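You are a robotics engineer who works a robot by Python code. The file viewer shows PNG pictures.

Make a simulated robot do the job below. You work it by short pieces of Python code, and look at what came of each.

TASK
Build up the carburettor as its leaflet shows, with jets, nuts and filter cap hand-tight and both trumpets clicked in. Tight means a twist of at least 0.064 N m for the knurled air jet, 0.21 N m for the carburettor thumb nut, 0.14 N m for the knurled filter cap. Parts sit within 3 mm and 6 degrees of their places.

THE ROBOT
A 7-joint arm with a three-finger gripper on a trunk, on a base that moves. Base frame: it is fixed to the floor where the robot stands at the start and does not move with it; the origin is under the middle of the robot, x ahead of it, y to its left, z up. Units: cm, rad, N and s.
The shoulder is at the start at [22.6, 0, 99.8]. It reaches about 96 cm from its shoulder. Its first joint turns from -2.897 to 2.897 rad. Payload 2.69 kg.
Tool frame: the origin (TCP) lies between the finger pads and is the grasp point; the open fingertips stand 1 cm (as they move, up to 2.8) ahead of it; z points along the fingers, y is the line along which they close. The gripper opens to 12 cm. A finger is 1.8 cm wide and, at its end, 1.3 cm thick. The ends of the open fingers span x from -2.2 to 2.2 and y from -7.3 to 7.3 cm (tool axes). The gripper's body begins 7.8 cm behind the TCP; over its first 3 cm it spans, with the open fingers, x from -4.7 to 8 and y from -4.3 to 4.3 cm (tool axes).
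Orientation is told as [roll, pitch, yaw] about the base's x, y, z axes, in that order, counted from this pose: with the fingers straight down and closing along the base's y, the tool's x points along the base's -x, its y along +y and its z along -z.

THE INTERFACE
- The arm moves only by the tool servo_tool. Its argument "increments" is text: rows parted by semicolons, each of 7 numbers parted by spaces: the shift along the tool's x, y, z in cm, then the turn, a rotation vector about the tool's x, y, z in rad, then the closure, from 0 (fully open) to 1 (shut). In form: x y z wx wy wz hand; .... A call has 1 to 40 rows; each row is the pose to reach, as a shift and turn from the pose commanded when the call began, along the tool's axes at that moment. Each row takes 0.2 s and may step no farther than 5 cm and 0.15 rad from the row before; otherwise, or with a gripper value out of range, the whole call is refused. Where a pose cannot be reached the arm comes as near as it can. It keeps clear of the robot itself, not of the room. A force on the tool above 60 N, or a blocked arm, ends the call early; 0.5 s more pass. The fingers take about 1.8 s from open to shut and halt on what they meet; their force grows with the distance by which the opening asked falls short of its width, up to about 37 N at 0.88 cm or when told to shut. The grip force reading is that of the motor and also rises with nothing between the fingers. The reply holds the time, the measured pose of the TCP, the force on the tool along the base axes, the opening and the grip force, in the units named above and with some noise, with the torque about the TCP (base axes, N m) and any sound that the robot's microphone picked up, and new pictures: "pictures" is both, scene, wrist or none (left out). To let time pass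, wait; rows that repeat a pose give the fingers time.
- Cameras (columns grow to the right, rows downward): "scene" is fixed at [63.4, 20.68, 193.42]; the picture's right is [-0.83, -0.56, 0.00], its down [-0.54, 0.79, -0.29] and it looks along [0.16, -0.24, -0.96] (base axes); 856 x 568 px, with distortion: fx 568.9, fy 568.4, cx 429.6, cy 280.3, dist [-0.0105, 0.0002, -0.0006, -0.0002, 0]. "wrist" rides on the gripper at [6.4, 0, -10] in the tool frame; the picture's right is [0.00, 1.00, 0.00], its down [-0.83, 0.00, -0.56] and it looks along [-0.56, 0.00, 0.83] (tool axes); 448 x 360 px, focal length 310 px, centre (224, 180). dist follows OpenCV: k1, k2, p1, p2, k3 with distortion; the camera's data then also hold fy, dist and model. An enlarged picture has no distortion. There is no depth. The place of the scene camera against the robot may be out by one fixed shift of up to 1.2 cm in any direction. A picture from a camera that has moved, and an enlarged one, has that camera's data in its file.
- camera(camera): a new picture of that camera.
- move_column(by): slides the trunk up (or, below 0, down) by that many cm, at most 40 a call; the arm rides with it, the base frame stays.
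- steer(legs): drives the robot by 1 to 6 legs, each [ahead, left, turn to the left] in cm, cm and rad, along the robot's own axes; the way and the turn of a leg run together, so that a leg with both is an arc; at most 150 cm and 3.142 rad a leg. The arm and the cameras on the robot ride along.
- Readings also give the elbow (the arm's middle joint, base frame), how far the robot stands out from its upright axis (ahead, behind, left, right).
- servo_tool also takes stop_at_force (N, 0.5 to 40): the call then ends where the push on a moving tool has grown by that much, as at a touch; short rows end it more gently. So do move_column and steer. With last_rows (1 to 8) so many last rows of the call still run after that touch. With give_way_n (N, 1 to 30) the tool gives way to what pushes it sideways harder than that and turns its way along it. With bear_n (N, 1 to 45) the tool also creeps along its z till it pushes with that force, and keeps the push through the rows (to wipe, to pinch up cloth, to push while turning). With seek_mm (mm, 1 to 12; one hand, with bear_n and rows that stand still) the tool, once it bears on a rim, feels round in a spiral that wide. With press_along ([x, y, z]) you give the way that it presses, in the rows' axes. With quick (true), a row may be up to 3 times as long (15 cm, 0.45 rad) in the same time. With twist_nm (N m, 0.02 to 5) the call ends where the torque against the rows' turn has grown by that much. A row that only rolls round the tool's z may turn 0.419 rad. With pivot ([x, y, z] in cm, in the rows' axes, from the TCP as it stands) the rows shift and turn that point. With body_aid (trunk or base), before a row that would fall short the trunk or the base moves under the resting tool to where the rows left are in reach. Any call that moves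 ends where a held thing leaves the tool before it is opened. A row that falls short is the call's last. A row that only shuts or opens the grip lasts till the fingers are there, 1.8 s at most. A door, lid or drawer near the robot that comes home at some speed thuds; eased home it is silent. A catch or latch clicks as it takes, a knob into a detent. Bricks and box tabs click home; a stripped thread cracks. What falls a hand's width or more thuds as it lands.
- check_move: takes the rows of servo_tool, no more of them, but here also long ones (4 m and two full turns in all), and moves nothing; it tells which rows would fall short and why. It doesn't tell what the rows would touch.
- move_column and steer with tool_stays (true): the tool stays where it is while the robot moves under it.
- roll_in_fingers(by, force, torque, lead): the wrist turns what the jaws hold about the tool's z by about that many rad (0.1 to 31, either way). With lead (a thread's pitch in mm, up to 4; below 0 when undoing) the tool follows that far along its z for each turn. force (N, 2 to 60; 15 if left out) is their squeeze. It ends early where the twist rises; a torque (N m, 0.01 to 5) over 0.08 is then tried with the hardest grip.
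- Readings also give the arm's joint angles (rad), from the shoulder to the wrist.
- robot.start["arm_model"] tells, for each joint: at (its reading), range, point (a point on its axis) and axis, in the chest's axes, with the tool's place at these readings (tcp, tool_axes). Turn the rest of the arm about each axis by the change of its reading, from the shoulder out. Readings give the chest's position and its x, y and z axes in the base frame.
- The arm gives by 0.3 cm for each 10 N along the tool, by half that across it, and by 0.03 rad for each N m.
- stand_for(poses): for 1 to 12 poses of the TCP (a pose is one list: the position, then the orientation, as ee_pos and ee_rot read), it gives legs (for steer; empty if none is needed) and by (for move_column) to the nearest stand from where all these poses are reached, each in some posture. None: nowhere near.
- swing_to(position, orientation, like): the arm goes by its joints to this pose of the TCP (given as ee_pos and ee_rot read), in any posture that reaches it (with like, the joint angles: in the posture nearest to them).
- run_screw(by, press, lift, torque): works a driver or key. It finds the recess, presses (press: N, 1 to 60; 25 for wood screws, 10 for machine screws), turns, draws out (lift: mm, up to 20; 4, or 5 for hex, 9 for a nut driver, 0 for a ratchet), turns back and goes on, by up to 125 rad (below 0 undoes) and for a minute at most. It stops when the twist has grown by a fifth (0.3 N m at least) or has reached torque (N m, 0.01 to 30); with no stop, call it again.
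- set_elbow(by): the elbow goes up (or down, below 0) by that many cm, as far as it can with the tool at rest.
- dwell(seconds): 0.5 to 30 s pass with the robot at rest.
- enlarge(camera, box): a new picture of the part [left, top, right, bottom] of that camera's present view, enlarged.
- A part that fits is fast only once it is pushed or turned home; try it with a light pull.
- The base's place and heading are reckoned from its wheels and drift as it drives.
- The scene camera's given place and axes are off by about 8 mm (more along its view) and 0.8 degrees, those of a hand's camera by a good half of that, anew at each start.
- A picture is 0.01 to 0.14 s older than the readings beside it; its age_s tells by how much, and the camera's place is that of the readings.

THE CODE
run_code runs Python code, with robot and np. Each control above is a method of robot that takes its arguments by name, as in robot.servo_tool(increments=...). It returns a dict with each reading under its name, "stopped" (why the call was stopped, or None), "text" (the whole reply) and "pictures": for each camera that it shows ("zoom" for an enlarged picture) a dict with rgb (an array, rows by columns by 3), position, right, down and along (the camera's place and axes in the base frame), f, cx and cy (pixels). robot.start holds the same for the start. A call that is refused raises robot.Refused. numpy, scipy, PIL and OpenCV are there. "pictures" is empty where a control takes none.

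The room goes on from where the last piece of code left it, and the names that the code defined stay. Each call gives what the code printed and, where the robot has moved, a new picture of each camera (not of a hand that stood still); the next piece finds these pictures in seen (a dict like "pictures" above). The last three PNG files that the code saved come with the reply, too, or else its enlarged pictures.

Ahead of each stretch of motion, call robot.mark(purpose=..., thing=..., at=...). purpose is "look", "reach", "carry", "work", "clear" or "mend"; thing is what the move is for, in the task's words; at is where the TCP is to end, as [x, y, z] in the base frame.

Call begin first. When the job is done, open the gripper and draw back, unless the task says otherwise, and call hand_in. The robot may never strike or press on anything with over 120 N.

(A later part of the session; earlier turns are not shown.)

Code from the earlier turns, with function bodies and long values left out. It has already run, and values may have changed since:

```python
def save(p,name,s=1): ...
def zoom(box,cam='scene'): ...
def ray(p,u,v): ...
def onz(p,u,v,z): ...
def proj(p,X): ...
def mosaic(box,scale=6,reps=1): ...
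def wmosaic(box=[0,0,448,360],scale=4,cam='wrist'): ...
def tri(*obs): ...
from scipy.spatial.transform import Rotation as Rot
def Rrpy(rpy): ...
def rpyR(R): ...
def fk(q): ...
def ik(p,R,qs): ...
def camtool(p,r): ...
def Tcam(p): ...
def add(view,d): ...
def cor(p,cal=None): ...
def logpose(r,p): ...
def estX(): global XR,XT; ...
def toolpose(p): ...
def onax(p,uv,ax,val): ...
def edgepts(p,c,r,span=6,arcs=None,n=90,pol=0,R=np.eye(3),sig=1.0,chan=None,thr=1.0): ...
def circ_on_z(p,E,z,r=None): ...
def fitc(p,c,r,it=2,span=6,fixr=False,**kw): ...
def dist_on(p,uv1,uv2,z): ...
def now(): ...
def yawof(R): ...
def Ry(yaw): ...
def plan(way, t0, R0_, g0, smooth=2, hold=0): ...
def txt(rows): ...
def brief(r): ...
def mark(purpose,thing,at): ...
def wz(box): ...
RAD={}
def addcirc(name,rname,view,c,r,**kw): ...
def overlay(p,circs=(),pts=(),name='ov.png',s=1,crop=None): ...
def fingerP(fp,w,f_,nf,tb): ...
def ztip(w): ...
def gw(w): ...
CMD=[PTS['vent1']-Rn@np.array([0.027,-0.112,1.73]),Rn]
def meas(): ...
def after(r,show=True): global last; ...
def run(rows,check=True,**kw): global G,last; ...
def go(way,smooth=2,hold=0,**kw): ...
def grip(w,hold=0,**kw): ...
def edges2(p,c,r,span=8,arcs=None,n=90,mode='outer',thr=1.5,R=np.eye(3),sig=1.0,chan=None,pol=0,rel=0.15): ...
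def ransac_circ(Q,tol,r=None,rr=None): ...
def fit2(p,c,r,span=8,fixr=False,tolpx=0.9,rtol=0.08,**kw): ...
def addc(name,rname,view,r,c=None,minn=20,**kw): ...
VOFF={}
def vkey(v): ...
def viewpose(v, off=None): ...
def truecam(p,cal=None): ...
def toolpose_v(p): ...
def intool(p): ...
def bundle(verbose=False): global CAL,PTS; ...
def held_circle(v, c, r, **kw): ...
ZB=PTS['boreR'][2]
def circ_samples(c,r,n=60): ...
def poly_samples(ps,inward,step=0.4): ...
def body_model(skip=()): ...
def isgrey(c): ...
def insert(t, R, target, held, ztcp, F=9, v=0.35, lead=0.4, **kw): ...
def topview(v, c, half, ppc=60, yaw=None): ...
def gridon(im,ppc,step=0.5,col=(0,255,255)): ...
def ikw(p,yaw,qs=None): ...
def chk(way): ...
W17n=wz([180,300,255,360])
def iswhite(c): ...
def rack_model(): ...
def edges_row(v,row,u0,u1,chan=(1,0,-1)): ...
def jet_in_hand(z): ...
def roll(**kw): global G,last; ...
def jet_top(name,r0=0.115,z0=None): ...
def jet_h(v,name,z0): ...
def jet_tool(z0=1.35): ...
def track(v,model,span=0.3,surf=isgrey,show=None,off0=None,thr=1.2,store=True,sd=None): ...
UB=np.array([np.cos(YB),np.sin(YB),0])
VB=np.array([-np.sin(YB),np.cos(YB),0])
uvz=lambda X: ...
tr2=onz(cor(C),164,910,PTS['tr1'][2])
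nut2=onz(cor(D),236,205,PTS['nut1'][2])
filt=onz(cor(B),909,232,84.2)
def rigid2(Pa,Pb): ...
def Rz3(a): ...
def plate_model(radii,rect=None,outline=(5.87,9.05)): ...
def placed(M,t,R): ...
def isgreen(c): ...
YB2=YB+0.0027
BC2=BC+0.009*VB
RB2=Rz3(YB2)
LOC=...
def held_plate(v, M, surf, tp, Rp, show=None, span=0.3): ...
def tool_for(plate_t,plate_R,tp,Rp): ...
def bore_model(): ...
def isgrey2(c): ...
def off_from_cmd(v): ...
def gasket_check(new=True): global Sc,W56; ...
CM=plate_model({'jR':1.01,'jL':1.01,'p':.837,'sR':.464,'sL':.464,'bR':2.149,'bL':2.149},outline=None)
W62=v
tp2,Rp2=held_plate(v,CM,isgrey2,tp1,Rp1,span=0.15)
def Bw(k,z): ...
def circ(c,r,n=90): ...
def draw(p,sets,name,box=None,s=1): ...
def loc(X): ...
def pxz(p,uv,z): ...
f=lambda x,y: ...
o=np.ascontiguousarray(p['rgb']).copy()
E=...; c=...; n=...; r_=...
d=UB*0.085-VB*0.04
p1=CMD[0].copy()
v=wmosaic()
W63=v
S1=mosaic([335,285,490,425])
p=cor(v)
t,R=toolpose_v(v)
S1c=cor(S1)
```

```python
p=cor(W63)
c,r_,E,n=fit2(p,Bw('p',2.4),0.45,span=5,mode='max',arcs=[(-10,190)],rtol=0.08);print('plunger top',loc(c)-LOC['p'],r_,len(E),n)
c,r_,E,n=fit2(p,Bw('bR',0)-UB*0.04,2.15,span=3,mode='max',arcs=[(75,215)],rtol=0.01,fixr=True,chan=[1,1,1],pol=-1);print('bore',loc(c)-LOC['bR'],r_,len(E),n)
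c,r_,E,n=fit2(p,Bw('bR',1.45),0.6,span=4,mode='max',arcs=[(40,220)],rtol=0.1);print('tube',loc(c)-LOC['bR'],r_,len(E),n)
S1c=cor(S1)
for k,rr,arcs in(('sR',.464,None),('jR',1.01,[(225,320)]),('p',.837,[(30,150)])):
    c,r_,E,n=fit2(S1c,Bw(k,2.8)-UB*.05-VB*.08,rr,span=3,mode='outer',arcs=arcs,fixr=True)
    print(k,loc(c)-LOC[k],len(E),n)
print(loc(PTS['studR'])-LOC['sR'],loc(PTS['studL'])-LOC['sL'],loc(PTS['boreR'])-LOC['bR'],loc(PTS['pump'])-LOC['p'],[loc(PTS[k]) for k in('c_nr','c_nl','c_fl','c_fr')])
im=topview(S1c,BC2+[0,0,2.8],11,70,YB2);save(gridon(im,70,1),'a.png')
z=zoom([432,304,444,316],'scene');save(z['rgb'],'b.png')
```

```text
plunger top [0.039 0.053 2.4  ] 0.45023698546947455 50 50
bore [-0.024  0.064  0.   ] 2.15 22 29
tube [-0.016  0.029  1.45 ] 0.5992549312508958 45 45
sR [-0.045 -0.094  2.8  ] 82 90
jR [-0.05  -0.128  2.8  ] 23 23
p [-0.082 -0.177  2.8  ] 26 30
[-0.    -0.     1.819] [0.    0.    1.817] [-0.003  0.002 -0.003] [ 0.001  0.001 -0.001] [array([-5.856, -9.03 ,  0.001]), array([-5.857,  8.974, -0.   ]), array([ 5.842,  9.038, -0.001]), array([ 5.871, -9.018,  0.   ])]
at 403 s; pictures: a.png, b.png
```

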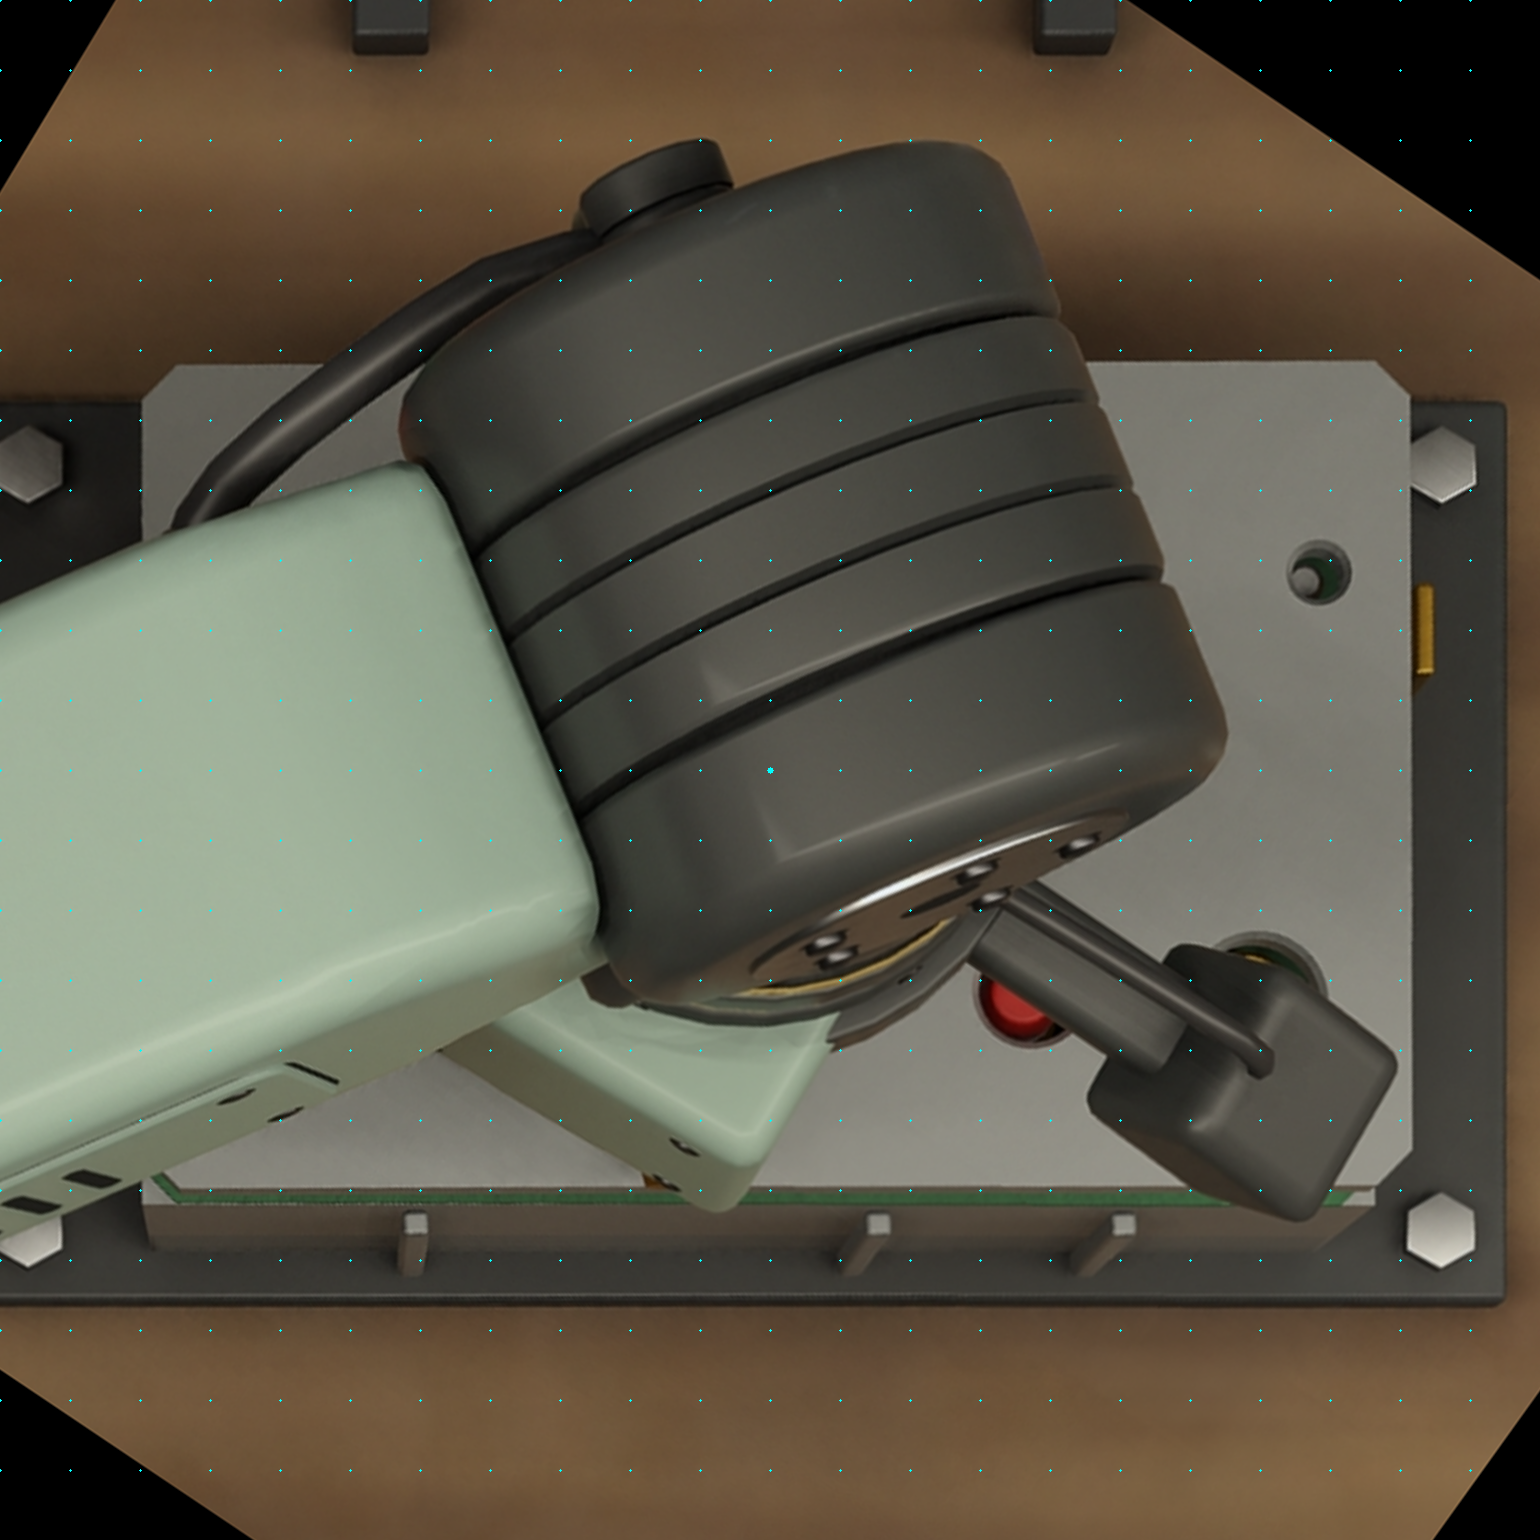

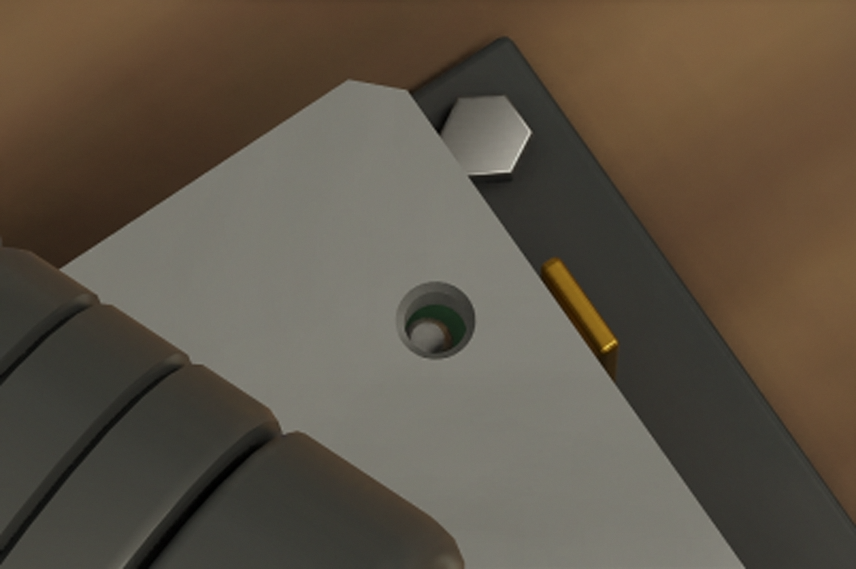

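```python
d=UB*0.035+VB*0.07
cc=(CMD[0]+CMD[1]@tp2);dy=-0.002
p1=cc+Rz3(dy)@(CMD[0]-cc)+d
z0=CMD[0][2]
mark('carry','cover',p1-[0,0,1.9])
r=go([(p1-[0,0,0.1],0.646,None,0.1),(p1-[0,0,2.15],0.646,None,0.2)],smooth=1,stop_at_force=9)
v=wmosaic();W64=v
save(v['rgb'],'a.png')
S1=mosaic([335,285,490,425]);S1['id']='scene';save(S1['rgb'],'b.png')
print(z0-r['ee_pos'][2])
```

```text
cmd [76.242 10.688 94.522] [-0.003 -0.007  0.65 ] meas-cmd [0. 0. 0.] [0. 0. 0.]
   F [0.0, -0.1, -3.2] M [-0.01, -0.04, -0.04] w 2.43 ff 30.3 t 406.9 stopped stopped in row 14: the force on the tool changed by as much as was asked; the commanded pose now lies on the row's line, as far along as the tool got
   q [-1.45, 1.798, 0.935, 2.519, 0.925, 1.728, 0.913] elbow [73.51, 46.03, 110.21] trunk [-57.9, 3.4]
    ["joints allow a turn about the tool's z of: [2.269, -0.524]", "stopped in row 14: the force on the tool changed by as much as was asked; the commanded pose now lies on the row's line, as far along as the tool got"]
1.8317717786905092
at 407 s; pictures: scene, wrist, a.png, b.png
```

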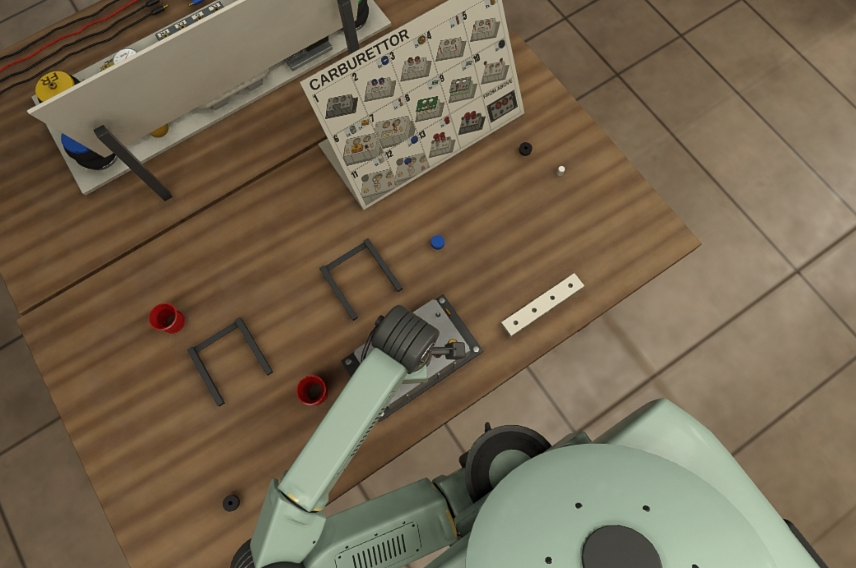

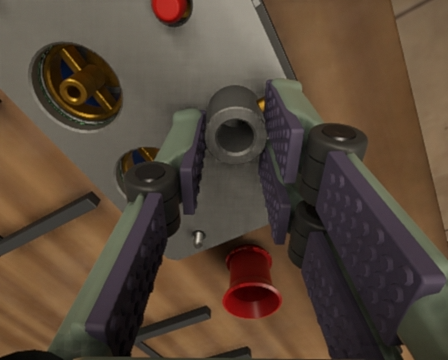

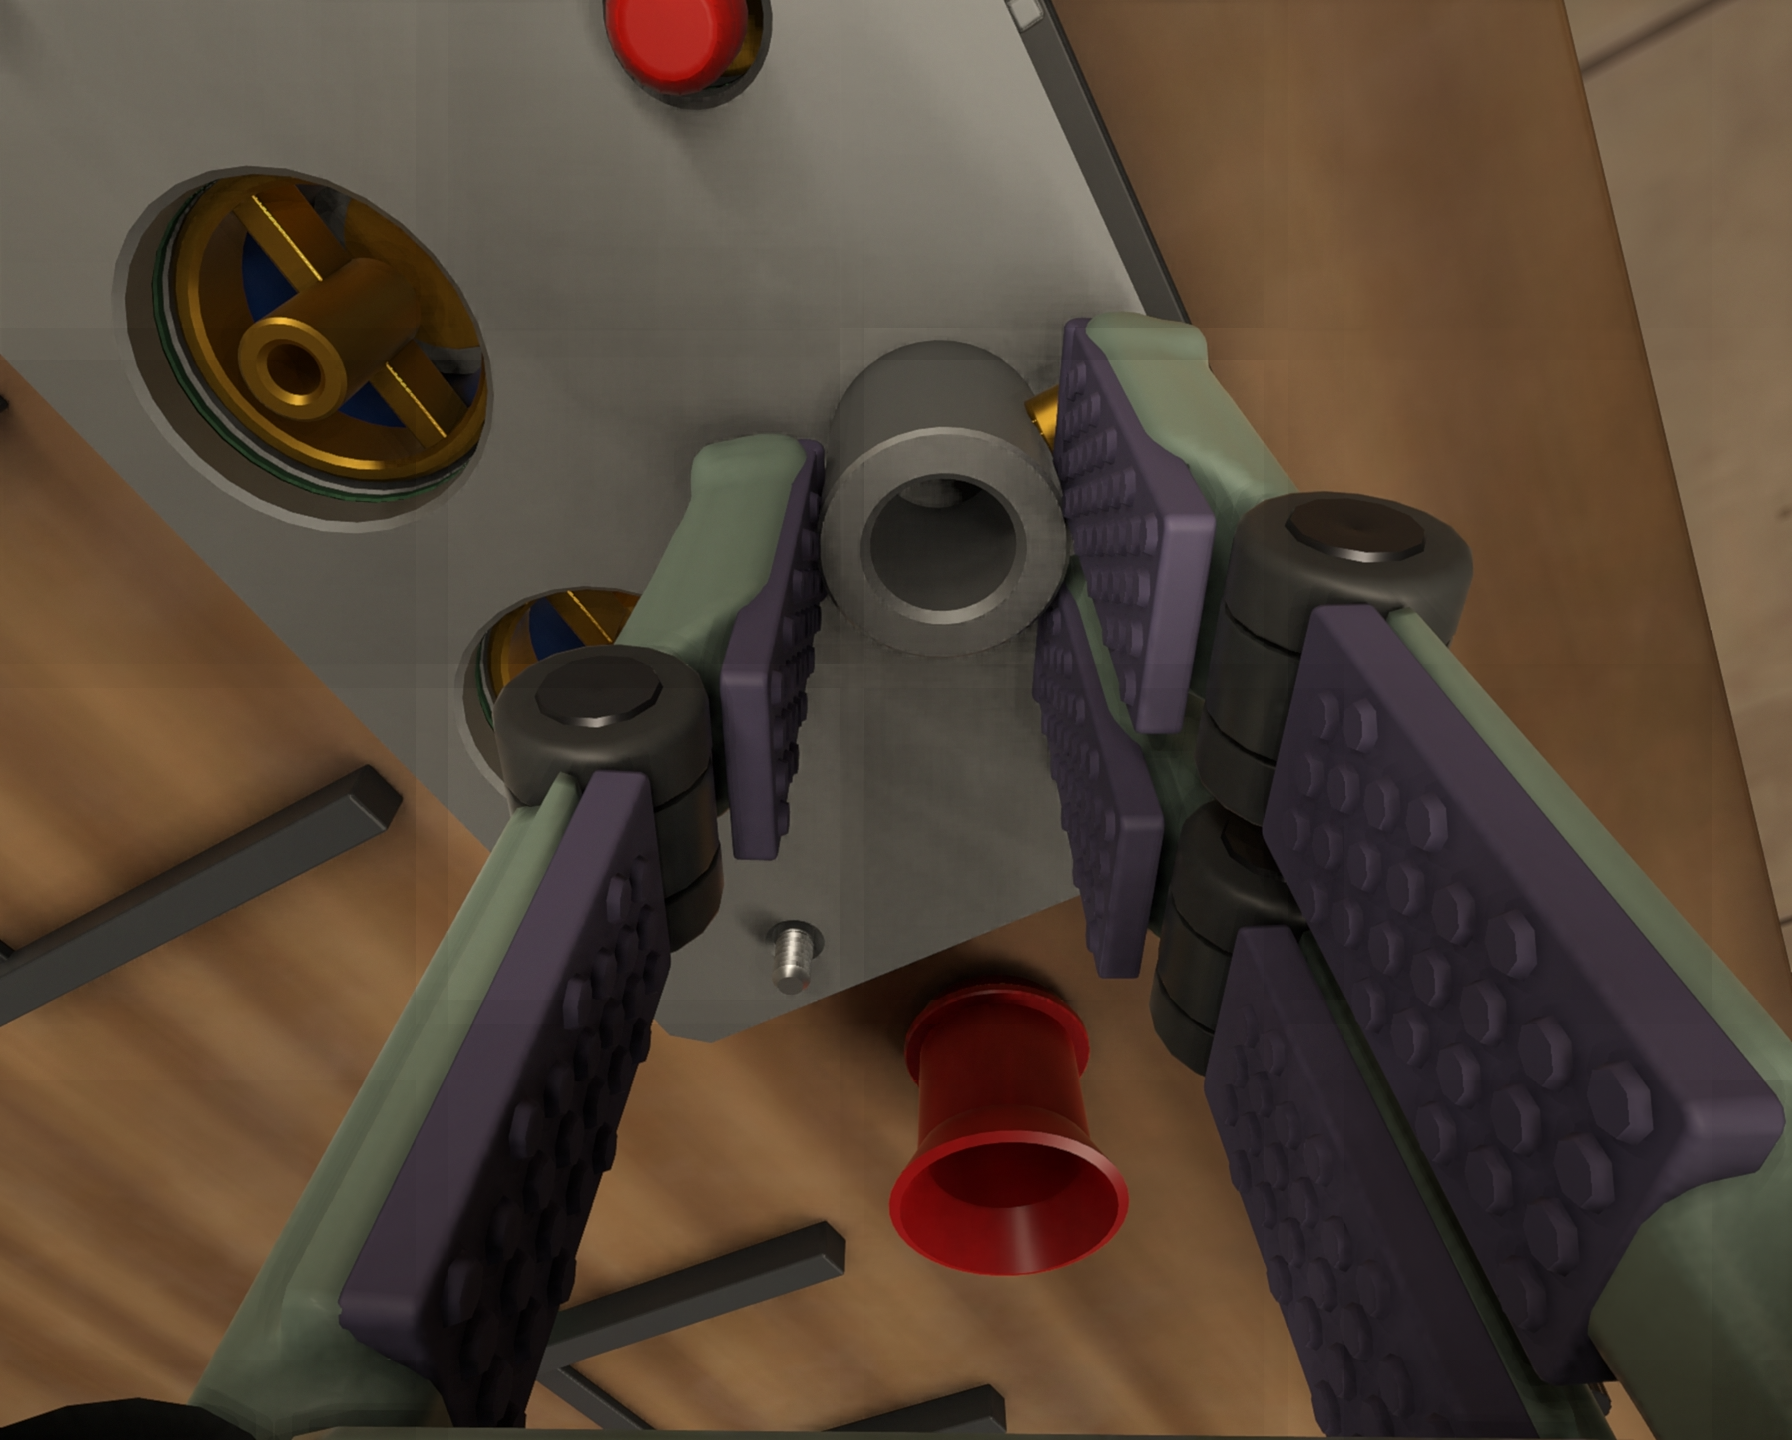

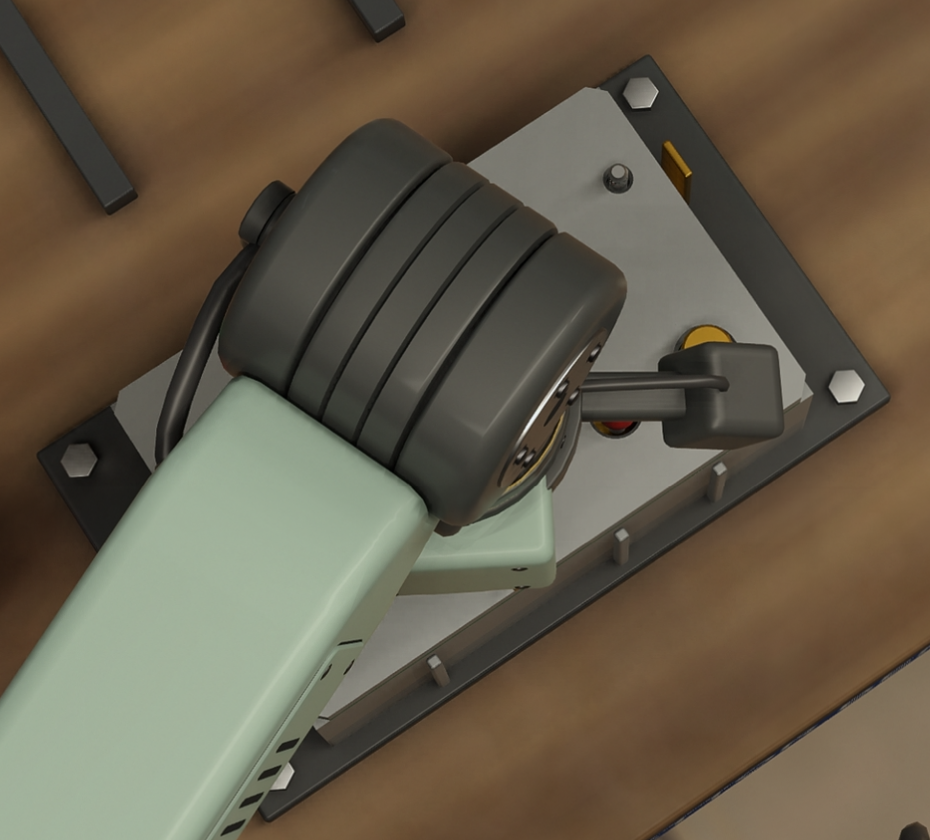

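```python
Lf=mosaic([345,40,525,205]);save(Lf['rgb'],'a.png',1.6)
z1=mosaic([505,130,580,190]);z1['id']='scene'
z2=mosaic([205,478,260,528]);z2['id']='scene'
z3=mosaic([410,218,465,268]);z3['id']='scene'
save(np.hstack([z1['rgb'][:300],z2['rgb'][:300],z3['rgb'][:300]]),'b.png',1.6)
save(W17n['rgb'],'c.png')
print(PTS['nut1'],nut2,filt,PTS['cap'],PTS['tr1'],tr2)
```

```text
[ 83.668 -42.742  83.742] [90.907 48.464 83.742] [ 74.692 -42.231  84.2  ] [ 87.62  -14.325  83.363] [90.118 24.136 87.074] [122.455  28.861  87.074]
at 407 s; pictures: a.png, b.png, c.png
```

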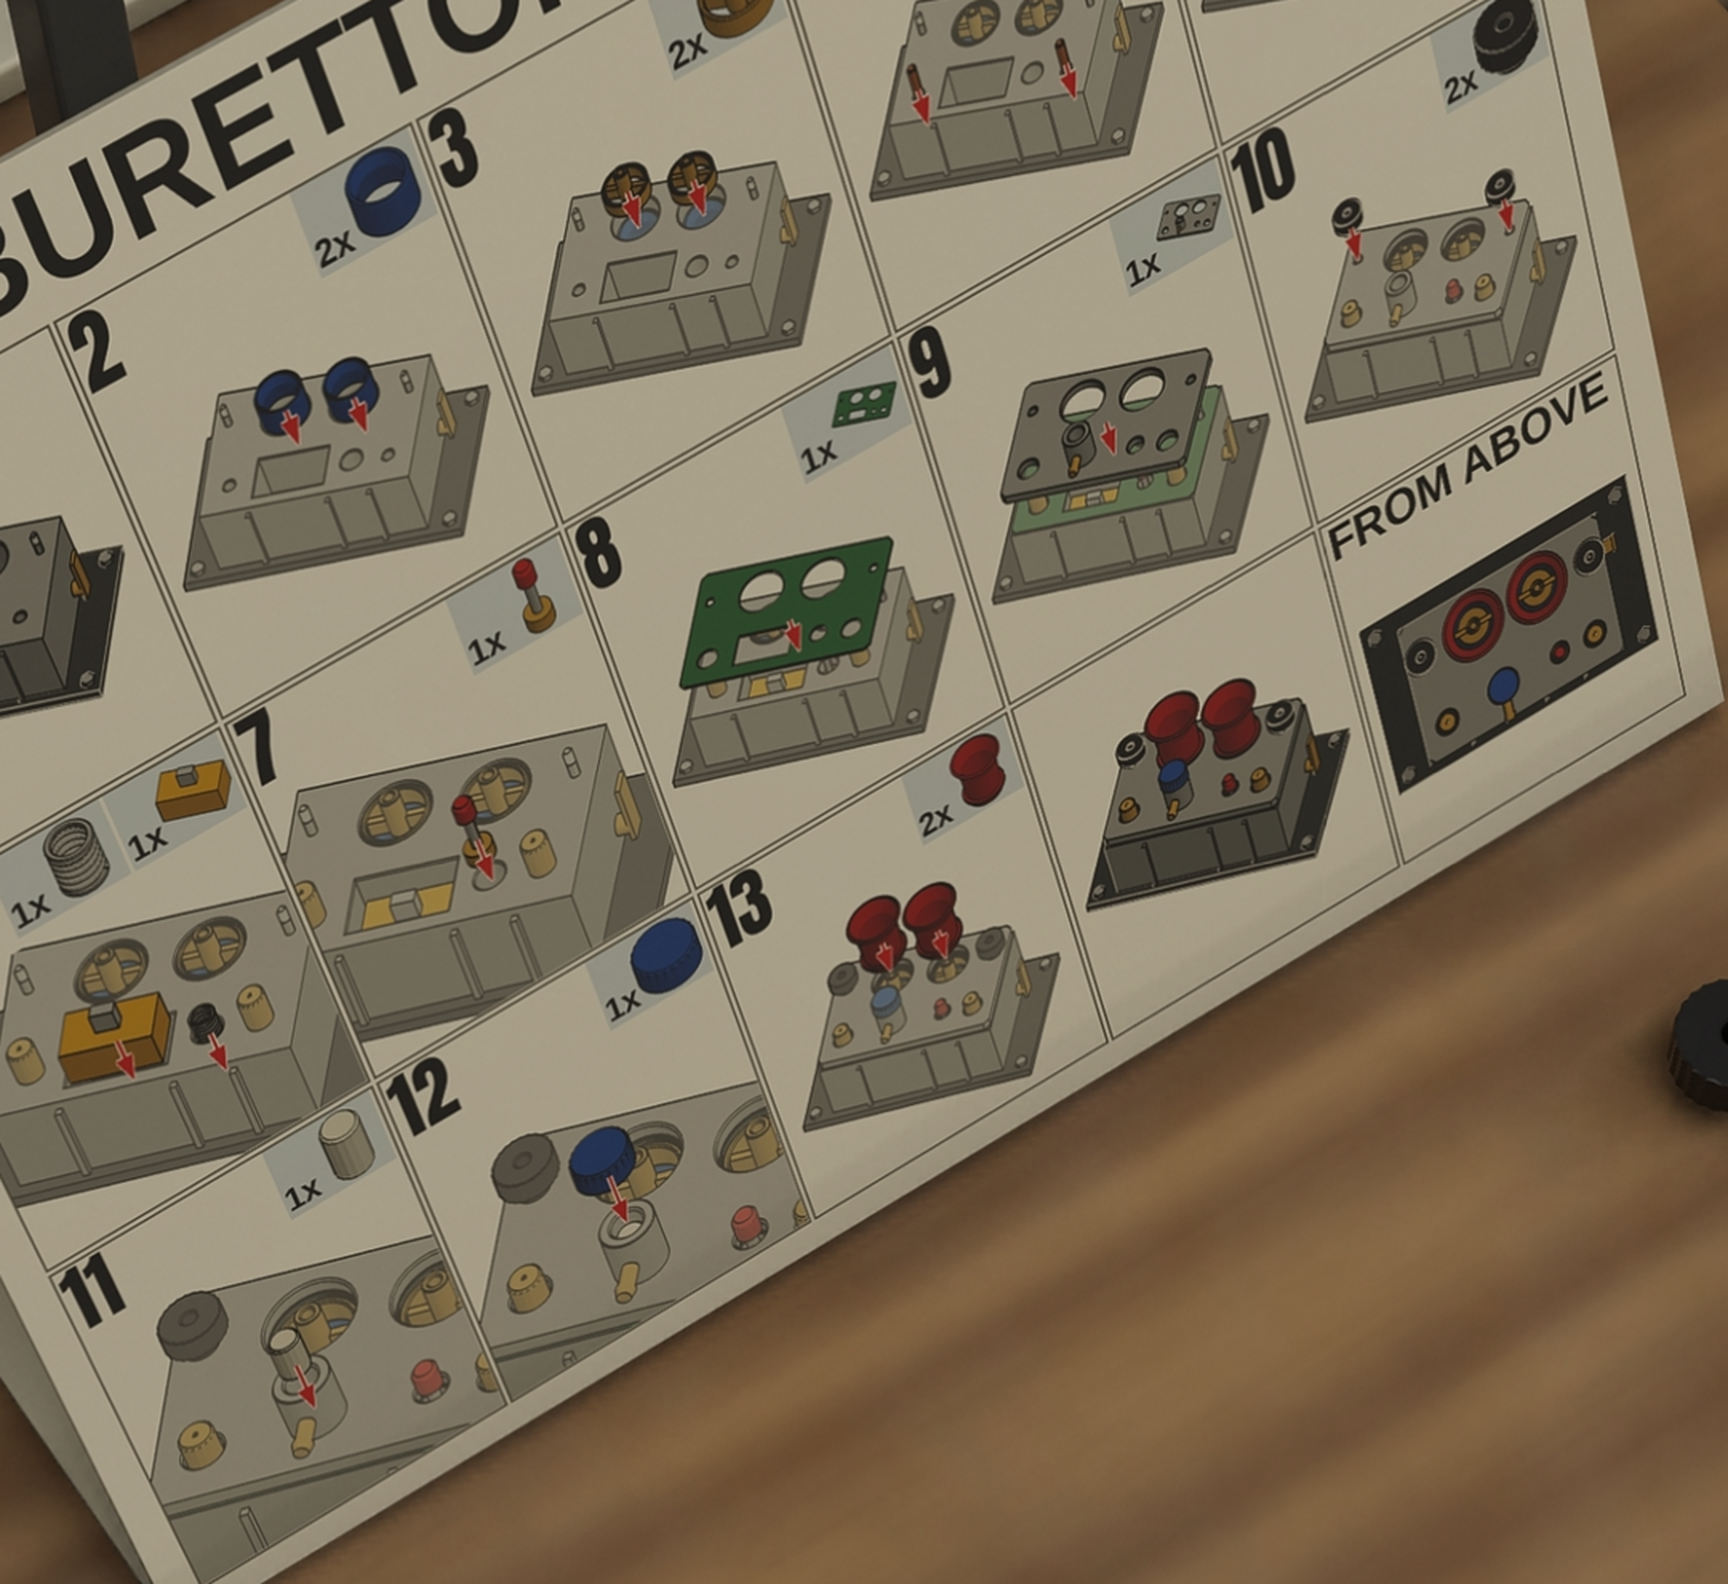

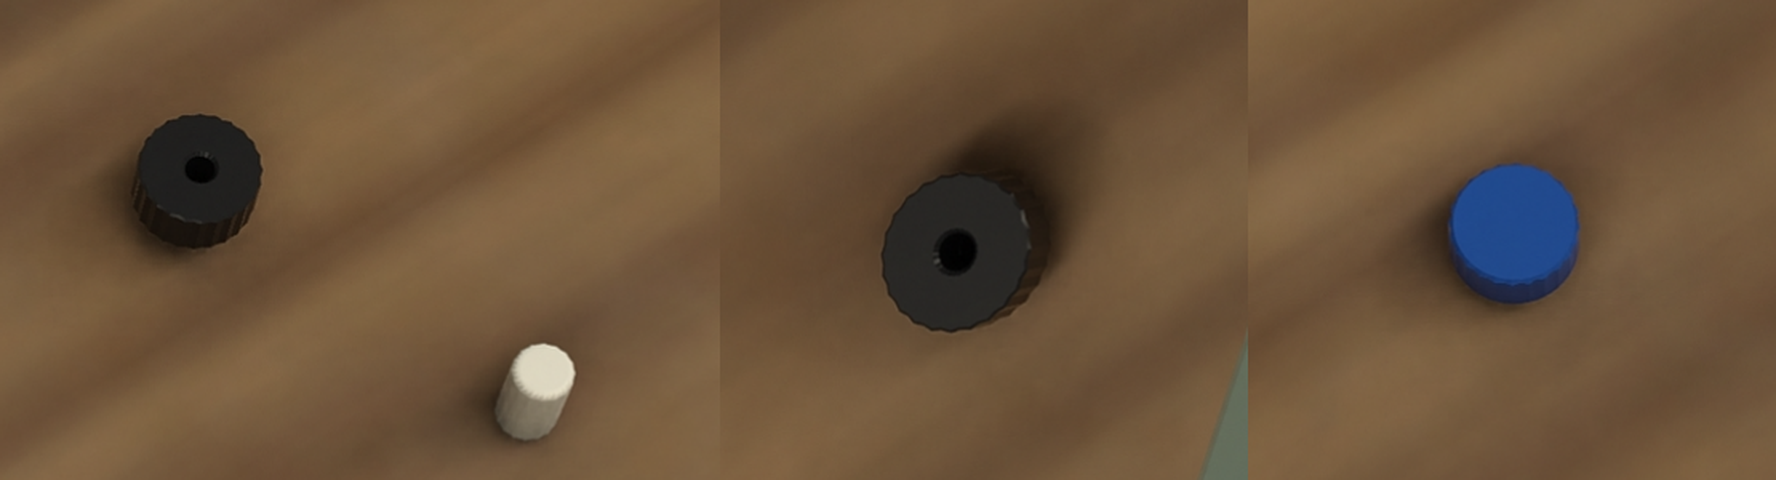

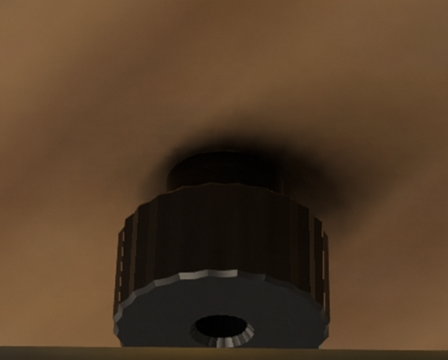

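```python
CMD[1]=Ry(0.646);CMD[0]=p1-[0,0,1.85]
p0=CMD[0].copy()
mark('clear','cover',p0+[0,0,3])
r=run([[0,0,0,0,0,0,gw(4.4)]],check=False)
hov=nut2+[0,0,2.75+2.5]
mark('reach','thumb nut',nut2+[0,0,1.7])
way=[(p0+[0,0,3.2],0.646,gw(4.4),1.5),(p0+(hov-p0)*[.2,.2,0]+[0,0,3.6],0.66,gw(4.4),3.5),(hov+(p0-hov)*[.2,.2,0]+[0,0,4.5],0.75,gw(4.4),4),(hov,0.75,gw(4.4),2)]
r=go(way,smooth=2,hold=1)
v=wmosaic();W65=v;save(v['rgb'],'a.png',0.8)
S2=mosaic([335,285,490,425]);S2['id']='scene';save(S2['rgb'],'b.png')
```

```text
cmd [76.438 10.734 94.492] [0.    0.    0.646] meas-cmd [-0.234  0.116 -0.048] [-0.004 -0.007  0.004]
   F [0.8, 0.7, -0.1] M [-0.01, 0.01, 0.0] w 4.28 ff 0.1 t 407.6 stopped None
   q [-1.452, 1.796, 0.934, 2.52, 0.925, 1.73, 0.913] elbow [73.57, 45.85, 110.68] trunk [-57.9, 3.4]
    ['mean force: [-0.38, -0.14, -0.07]', "joints allow a turn about the tool's z of: [2.269, -0.524]"]
cmd [90.907 48.464 88.992] [0.   0.   0.75] meas-cmd [-0.273  0.031  0.351] [-0.003 -0.009 -0.003]
   F [0.9, 0.1, 0.0] M [0.0, 0.0, -0.01] w 4.28 ff 0.1 t 412.1 stopped None
   q [-2.035, 1.758, 1.386, 1.829, 1.347, 1.691, 2.185] elbow [55.07, 52.24, 107.43] trunk [-57.9, 3.4]
    ["joints allow a turn about the tool's z of: [0.698, -1.92]"]
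at 412 s; pictures: scene, wrist, a.png, b.png
```

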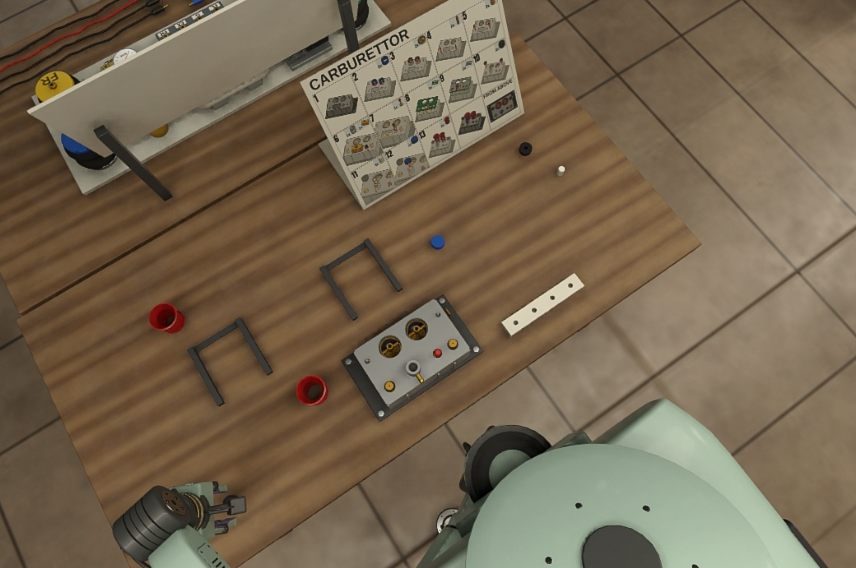

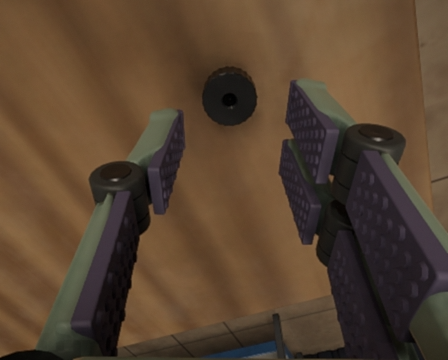

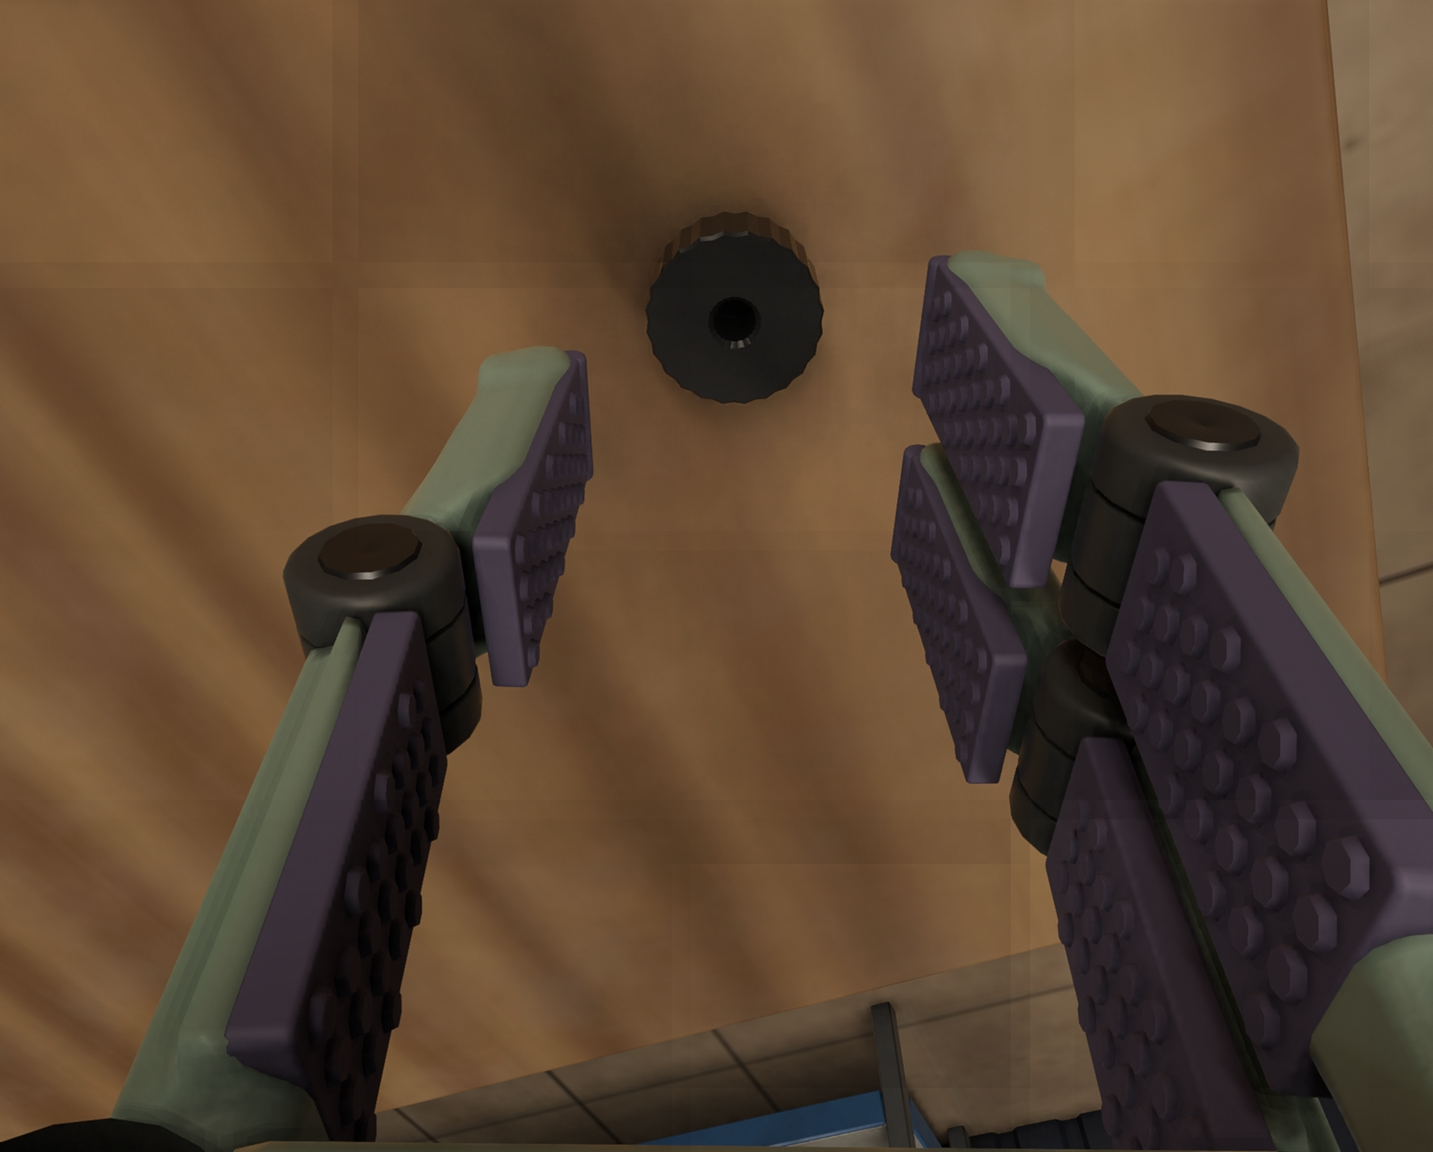

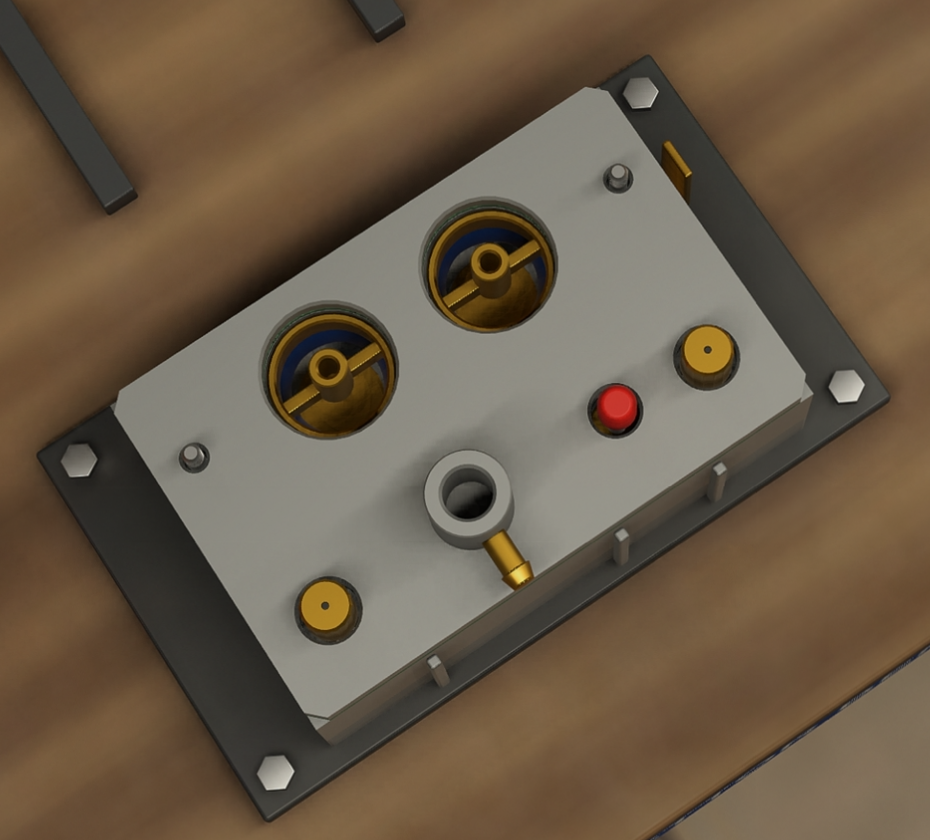

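```python
for zz,cc_ in((z1,PTS['nut1']),(z2,nut2)):
    q=cor(zz);c,r_,E,n=fit2(q,cc_,1.4,span=5,mode='max',arcs=[(170,360)] if zz is z1 else [(80,260)],tolpx=1.5);print(c,r_,len(E),n)
p=cor(W65);t,R=toolpose_v(W65)
c0=onz(p,734/.8,318/.8,83.742)
c,r_,E,n=fit2(p,c0,1.38,span=6,mode='max',arcs=[(-20,200)],tolpx=2.0);print(c,r_,len(E),n,R.T@(c-t),t,t-CMD[0])
c2,r2,E,n=fit2(p,c0,.4,span=3,mode='outer',tolpx=1.0,thr=.7,rtol=.2);print(c2,r2,len(E),n)
# heights from the side view of nut 1
q=cor(W17n)
for uv in((222,277),(222,270),(222,183),(222,150)):
    print(uv,[ (rr,np.round(onz(q,*uv,z)[:2]-PTS['nut1'][:2],2)) for rr,z in((0,83.74),(1,82.4),(2,81.8))])
```

```text
[ 83.673 -42.676  83.742] 1.4079586447428758 47 48
[90.88  48.442 83.742] 1.3960900669655938 45 45
[90.609 48.189 83.742] 1.3857411959279322 55 55 [ 0.326 -0.173  5.613] [90.688 48.509 89.357] [-0.219  0.045  0.365]
[90.618 48.197 83.742] 0.4127577773925268 84 86
(222, 277) [(0, array([-0.16,  0.97])), (1, array([ 0.25, -1.55])), (2, array([ 0.43, -2.68]))]
(222, 270) [(0, array([-0.19,  1.14])), (1, array([ 0.22, -1.37])), (2, array([ 0.4 , -2.49]))]
(222, 183) [(0, array([-0.53,  3.07])), (1, array([-0.16,  0.78])), (2, array([ 0.01, -0.25]))]
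(222, 150) [(0, array([-0.65,  3.75])), (1, array([-0.29,  1.54])), (2, array([-0.13,  0.54]))]
at 412 s; pictures: none, as the robot has not moved
```

```python
dx,dy,dz=0.29,-0.24,4.02
mark('reach','thumb nut',CMD[0]+CMD[1]@[dx,dy,dz])
g=gw(4.4)
r=run([[dx*.6,dy*.6,1.2,0,0,0,g],[dx,dy,2.5,0,0,0,g],[dx,dy,3.5,0,0,0,gw(4.1)],[dx,dy,dz,0,0,0,gw(3.8)],[dx,dy,dz,0,0,0,gw(3.2)],[dx,dy,dz,0,0,0,gw(2.25)],[dx,dy,dz,0,0,0,gw(2.25)]])
v=wmosaic([150,70,320,220]);W66=v;save(v['rgb'],'a.png',1.5)
print(held_circle(v,np.array([0,.07,1.66]),0.413,span=8,mode='outer',thr=.7,rtol=.15))
print(held_circle(v,np.array([0,.07,1.66]),1.39,span=8,mode='max',arcs=[(50,130)],tolpx=2))
```

```text
cmd [90.858 48.091 84.972] [0.   0.   0.75] meas-cmd [-0.309  0.124  0.316] [-0.001 -0.008 -0.004]
   F [1.0, 0.1, 0.3] M [-0.06, -0.03, 0.01] w 2.67 ff 14.7 t 414.3 stopped None
   q [-2.04, 1.707, 1.449, 1.871, 1.408, 1.641, 2.166] elbow [54.3, 52.68, 105.47] trunk [-57.9, 3.4]
    ['mean force: [-0.03, 0.01, 0.15]', "joints allow a turn about the tool's z of: [0.698, -2.967]"]
(array([0.028, 0.055, 1.395]), array([0.034, 0.054, 1.382, 0.004, 0.001]), 84, 87)
(array([-0.078,  0.067,  1.647]), array([ 6.773, -1.047, -8.897,  1.458,  3.732]), 16, 18)
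at 414 s; pictures: scene, wrist, a.png
```

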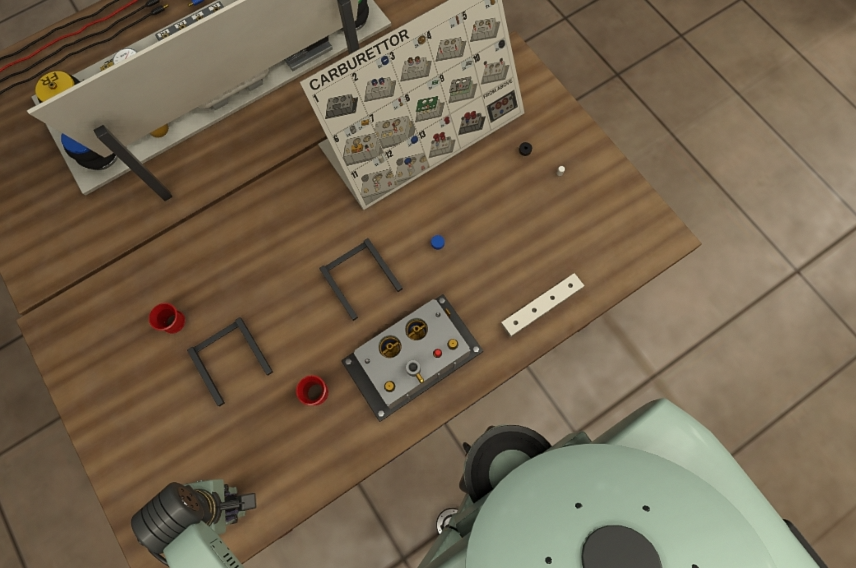

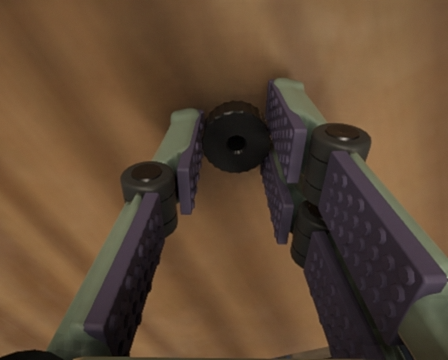

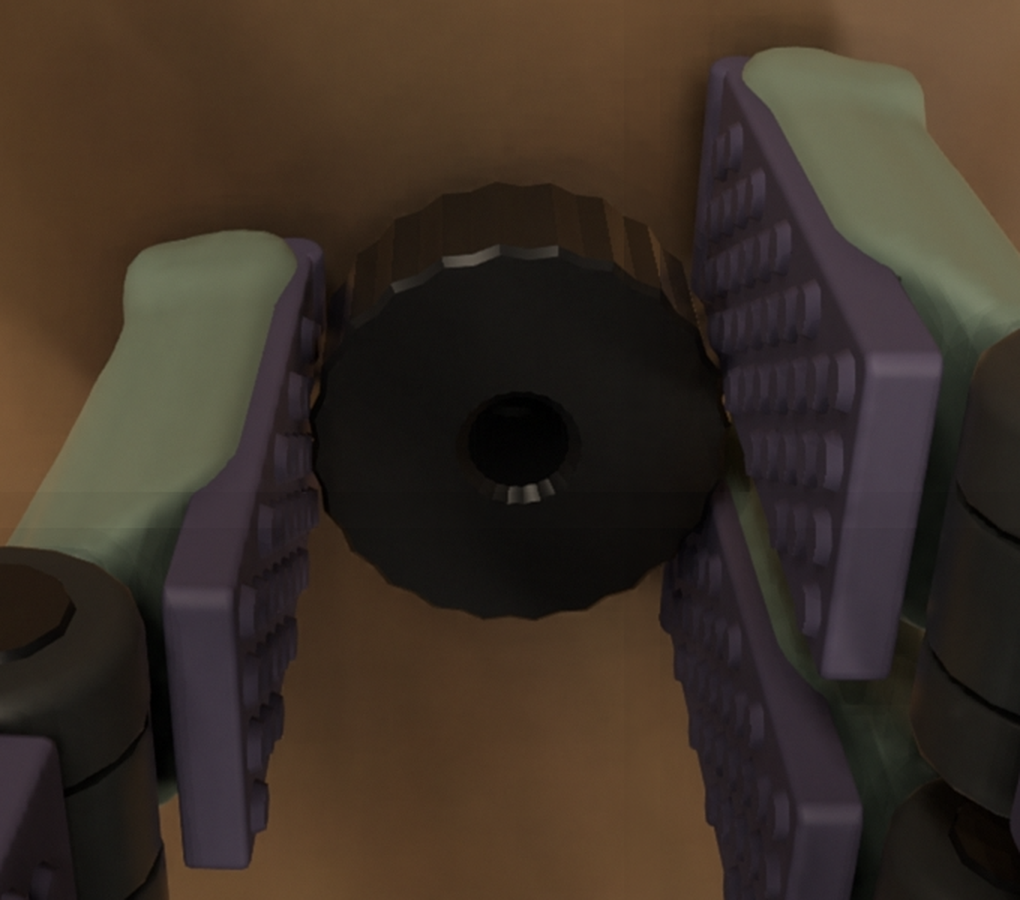

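```python
HN=np.array([0.0,0.055,1.5+1.93])
CS=BC2+[0,0,0.96]
p0=CMD[0].copy()
yw=0.65
hov=PTS['studL']-Ry(yw)@HN+[0,0,3.9]
mark('carry','thumb nut',hov-[0,0,4.4])
way=[(p0+[0,0,3.0],0.75,None,1.5),(p0+(hov-p0)*[.3,.3,.85],0.72,None,4),(p0+(hov-p0)*[.8,.8,1.03],yw,None,4),(hov,yw,None,2)]
r=go(way,smooth=2,hold=1)
v=wmosaic();W67=v
t,R=track(v,placed(CM,CS,RB2),surf=isgrey2,off0=off_from_cmd(v),span=0.3,show='a.png')
print(t,t-CMD[0],R.T@(PTS['studL']-t))
print(held_circle(v,np.array([0,.055,1.5]),0.413,span=5,mode='outer',thr=.7,rtol=.15))
```

```text
cmd [84.082 14.134 97.966] [0.   0.   0.65] meas-cmd [-0.189  0.06   0.167] [ 0.004 -0.005  0.003]
   F [-0.1, 1.0, 0.3] M [0.01, -0.02, -0.03] w 2.67 ff 14.0 t 418.0 stopped None
   q [-1.581, 1.951, 1.035, 2.278, 0.937, 1.695, 1.264] elbow [69.25, 46.36, 115.52] trunk [-57.9, 3.4]
    ["joints allow a turn about the tool's z of: [1.92, 0.0]"]
track: 64/71 inl, rms 0.36 off [ 0.049 -0.006 -0.069 -0.003 -0.021  0.083]
[83.954 14.193 98.038] [-0.128  0.059  0.072] [-0.022 -0.103  7.402]
(array([0.024, 0.056, 1.4  ]), array([ 0.023,  0.056,  1.402, -0.   ,  0.007]), 84, 86)
at 418 s; pictures: scene, wrist, a.png
```

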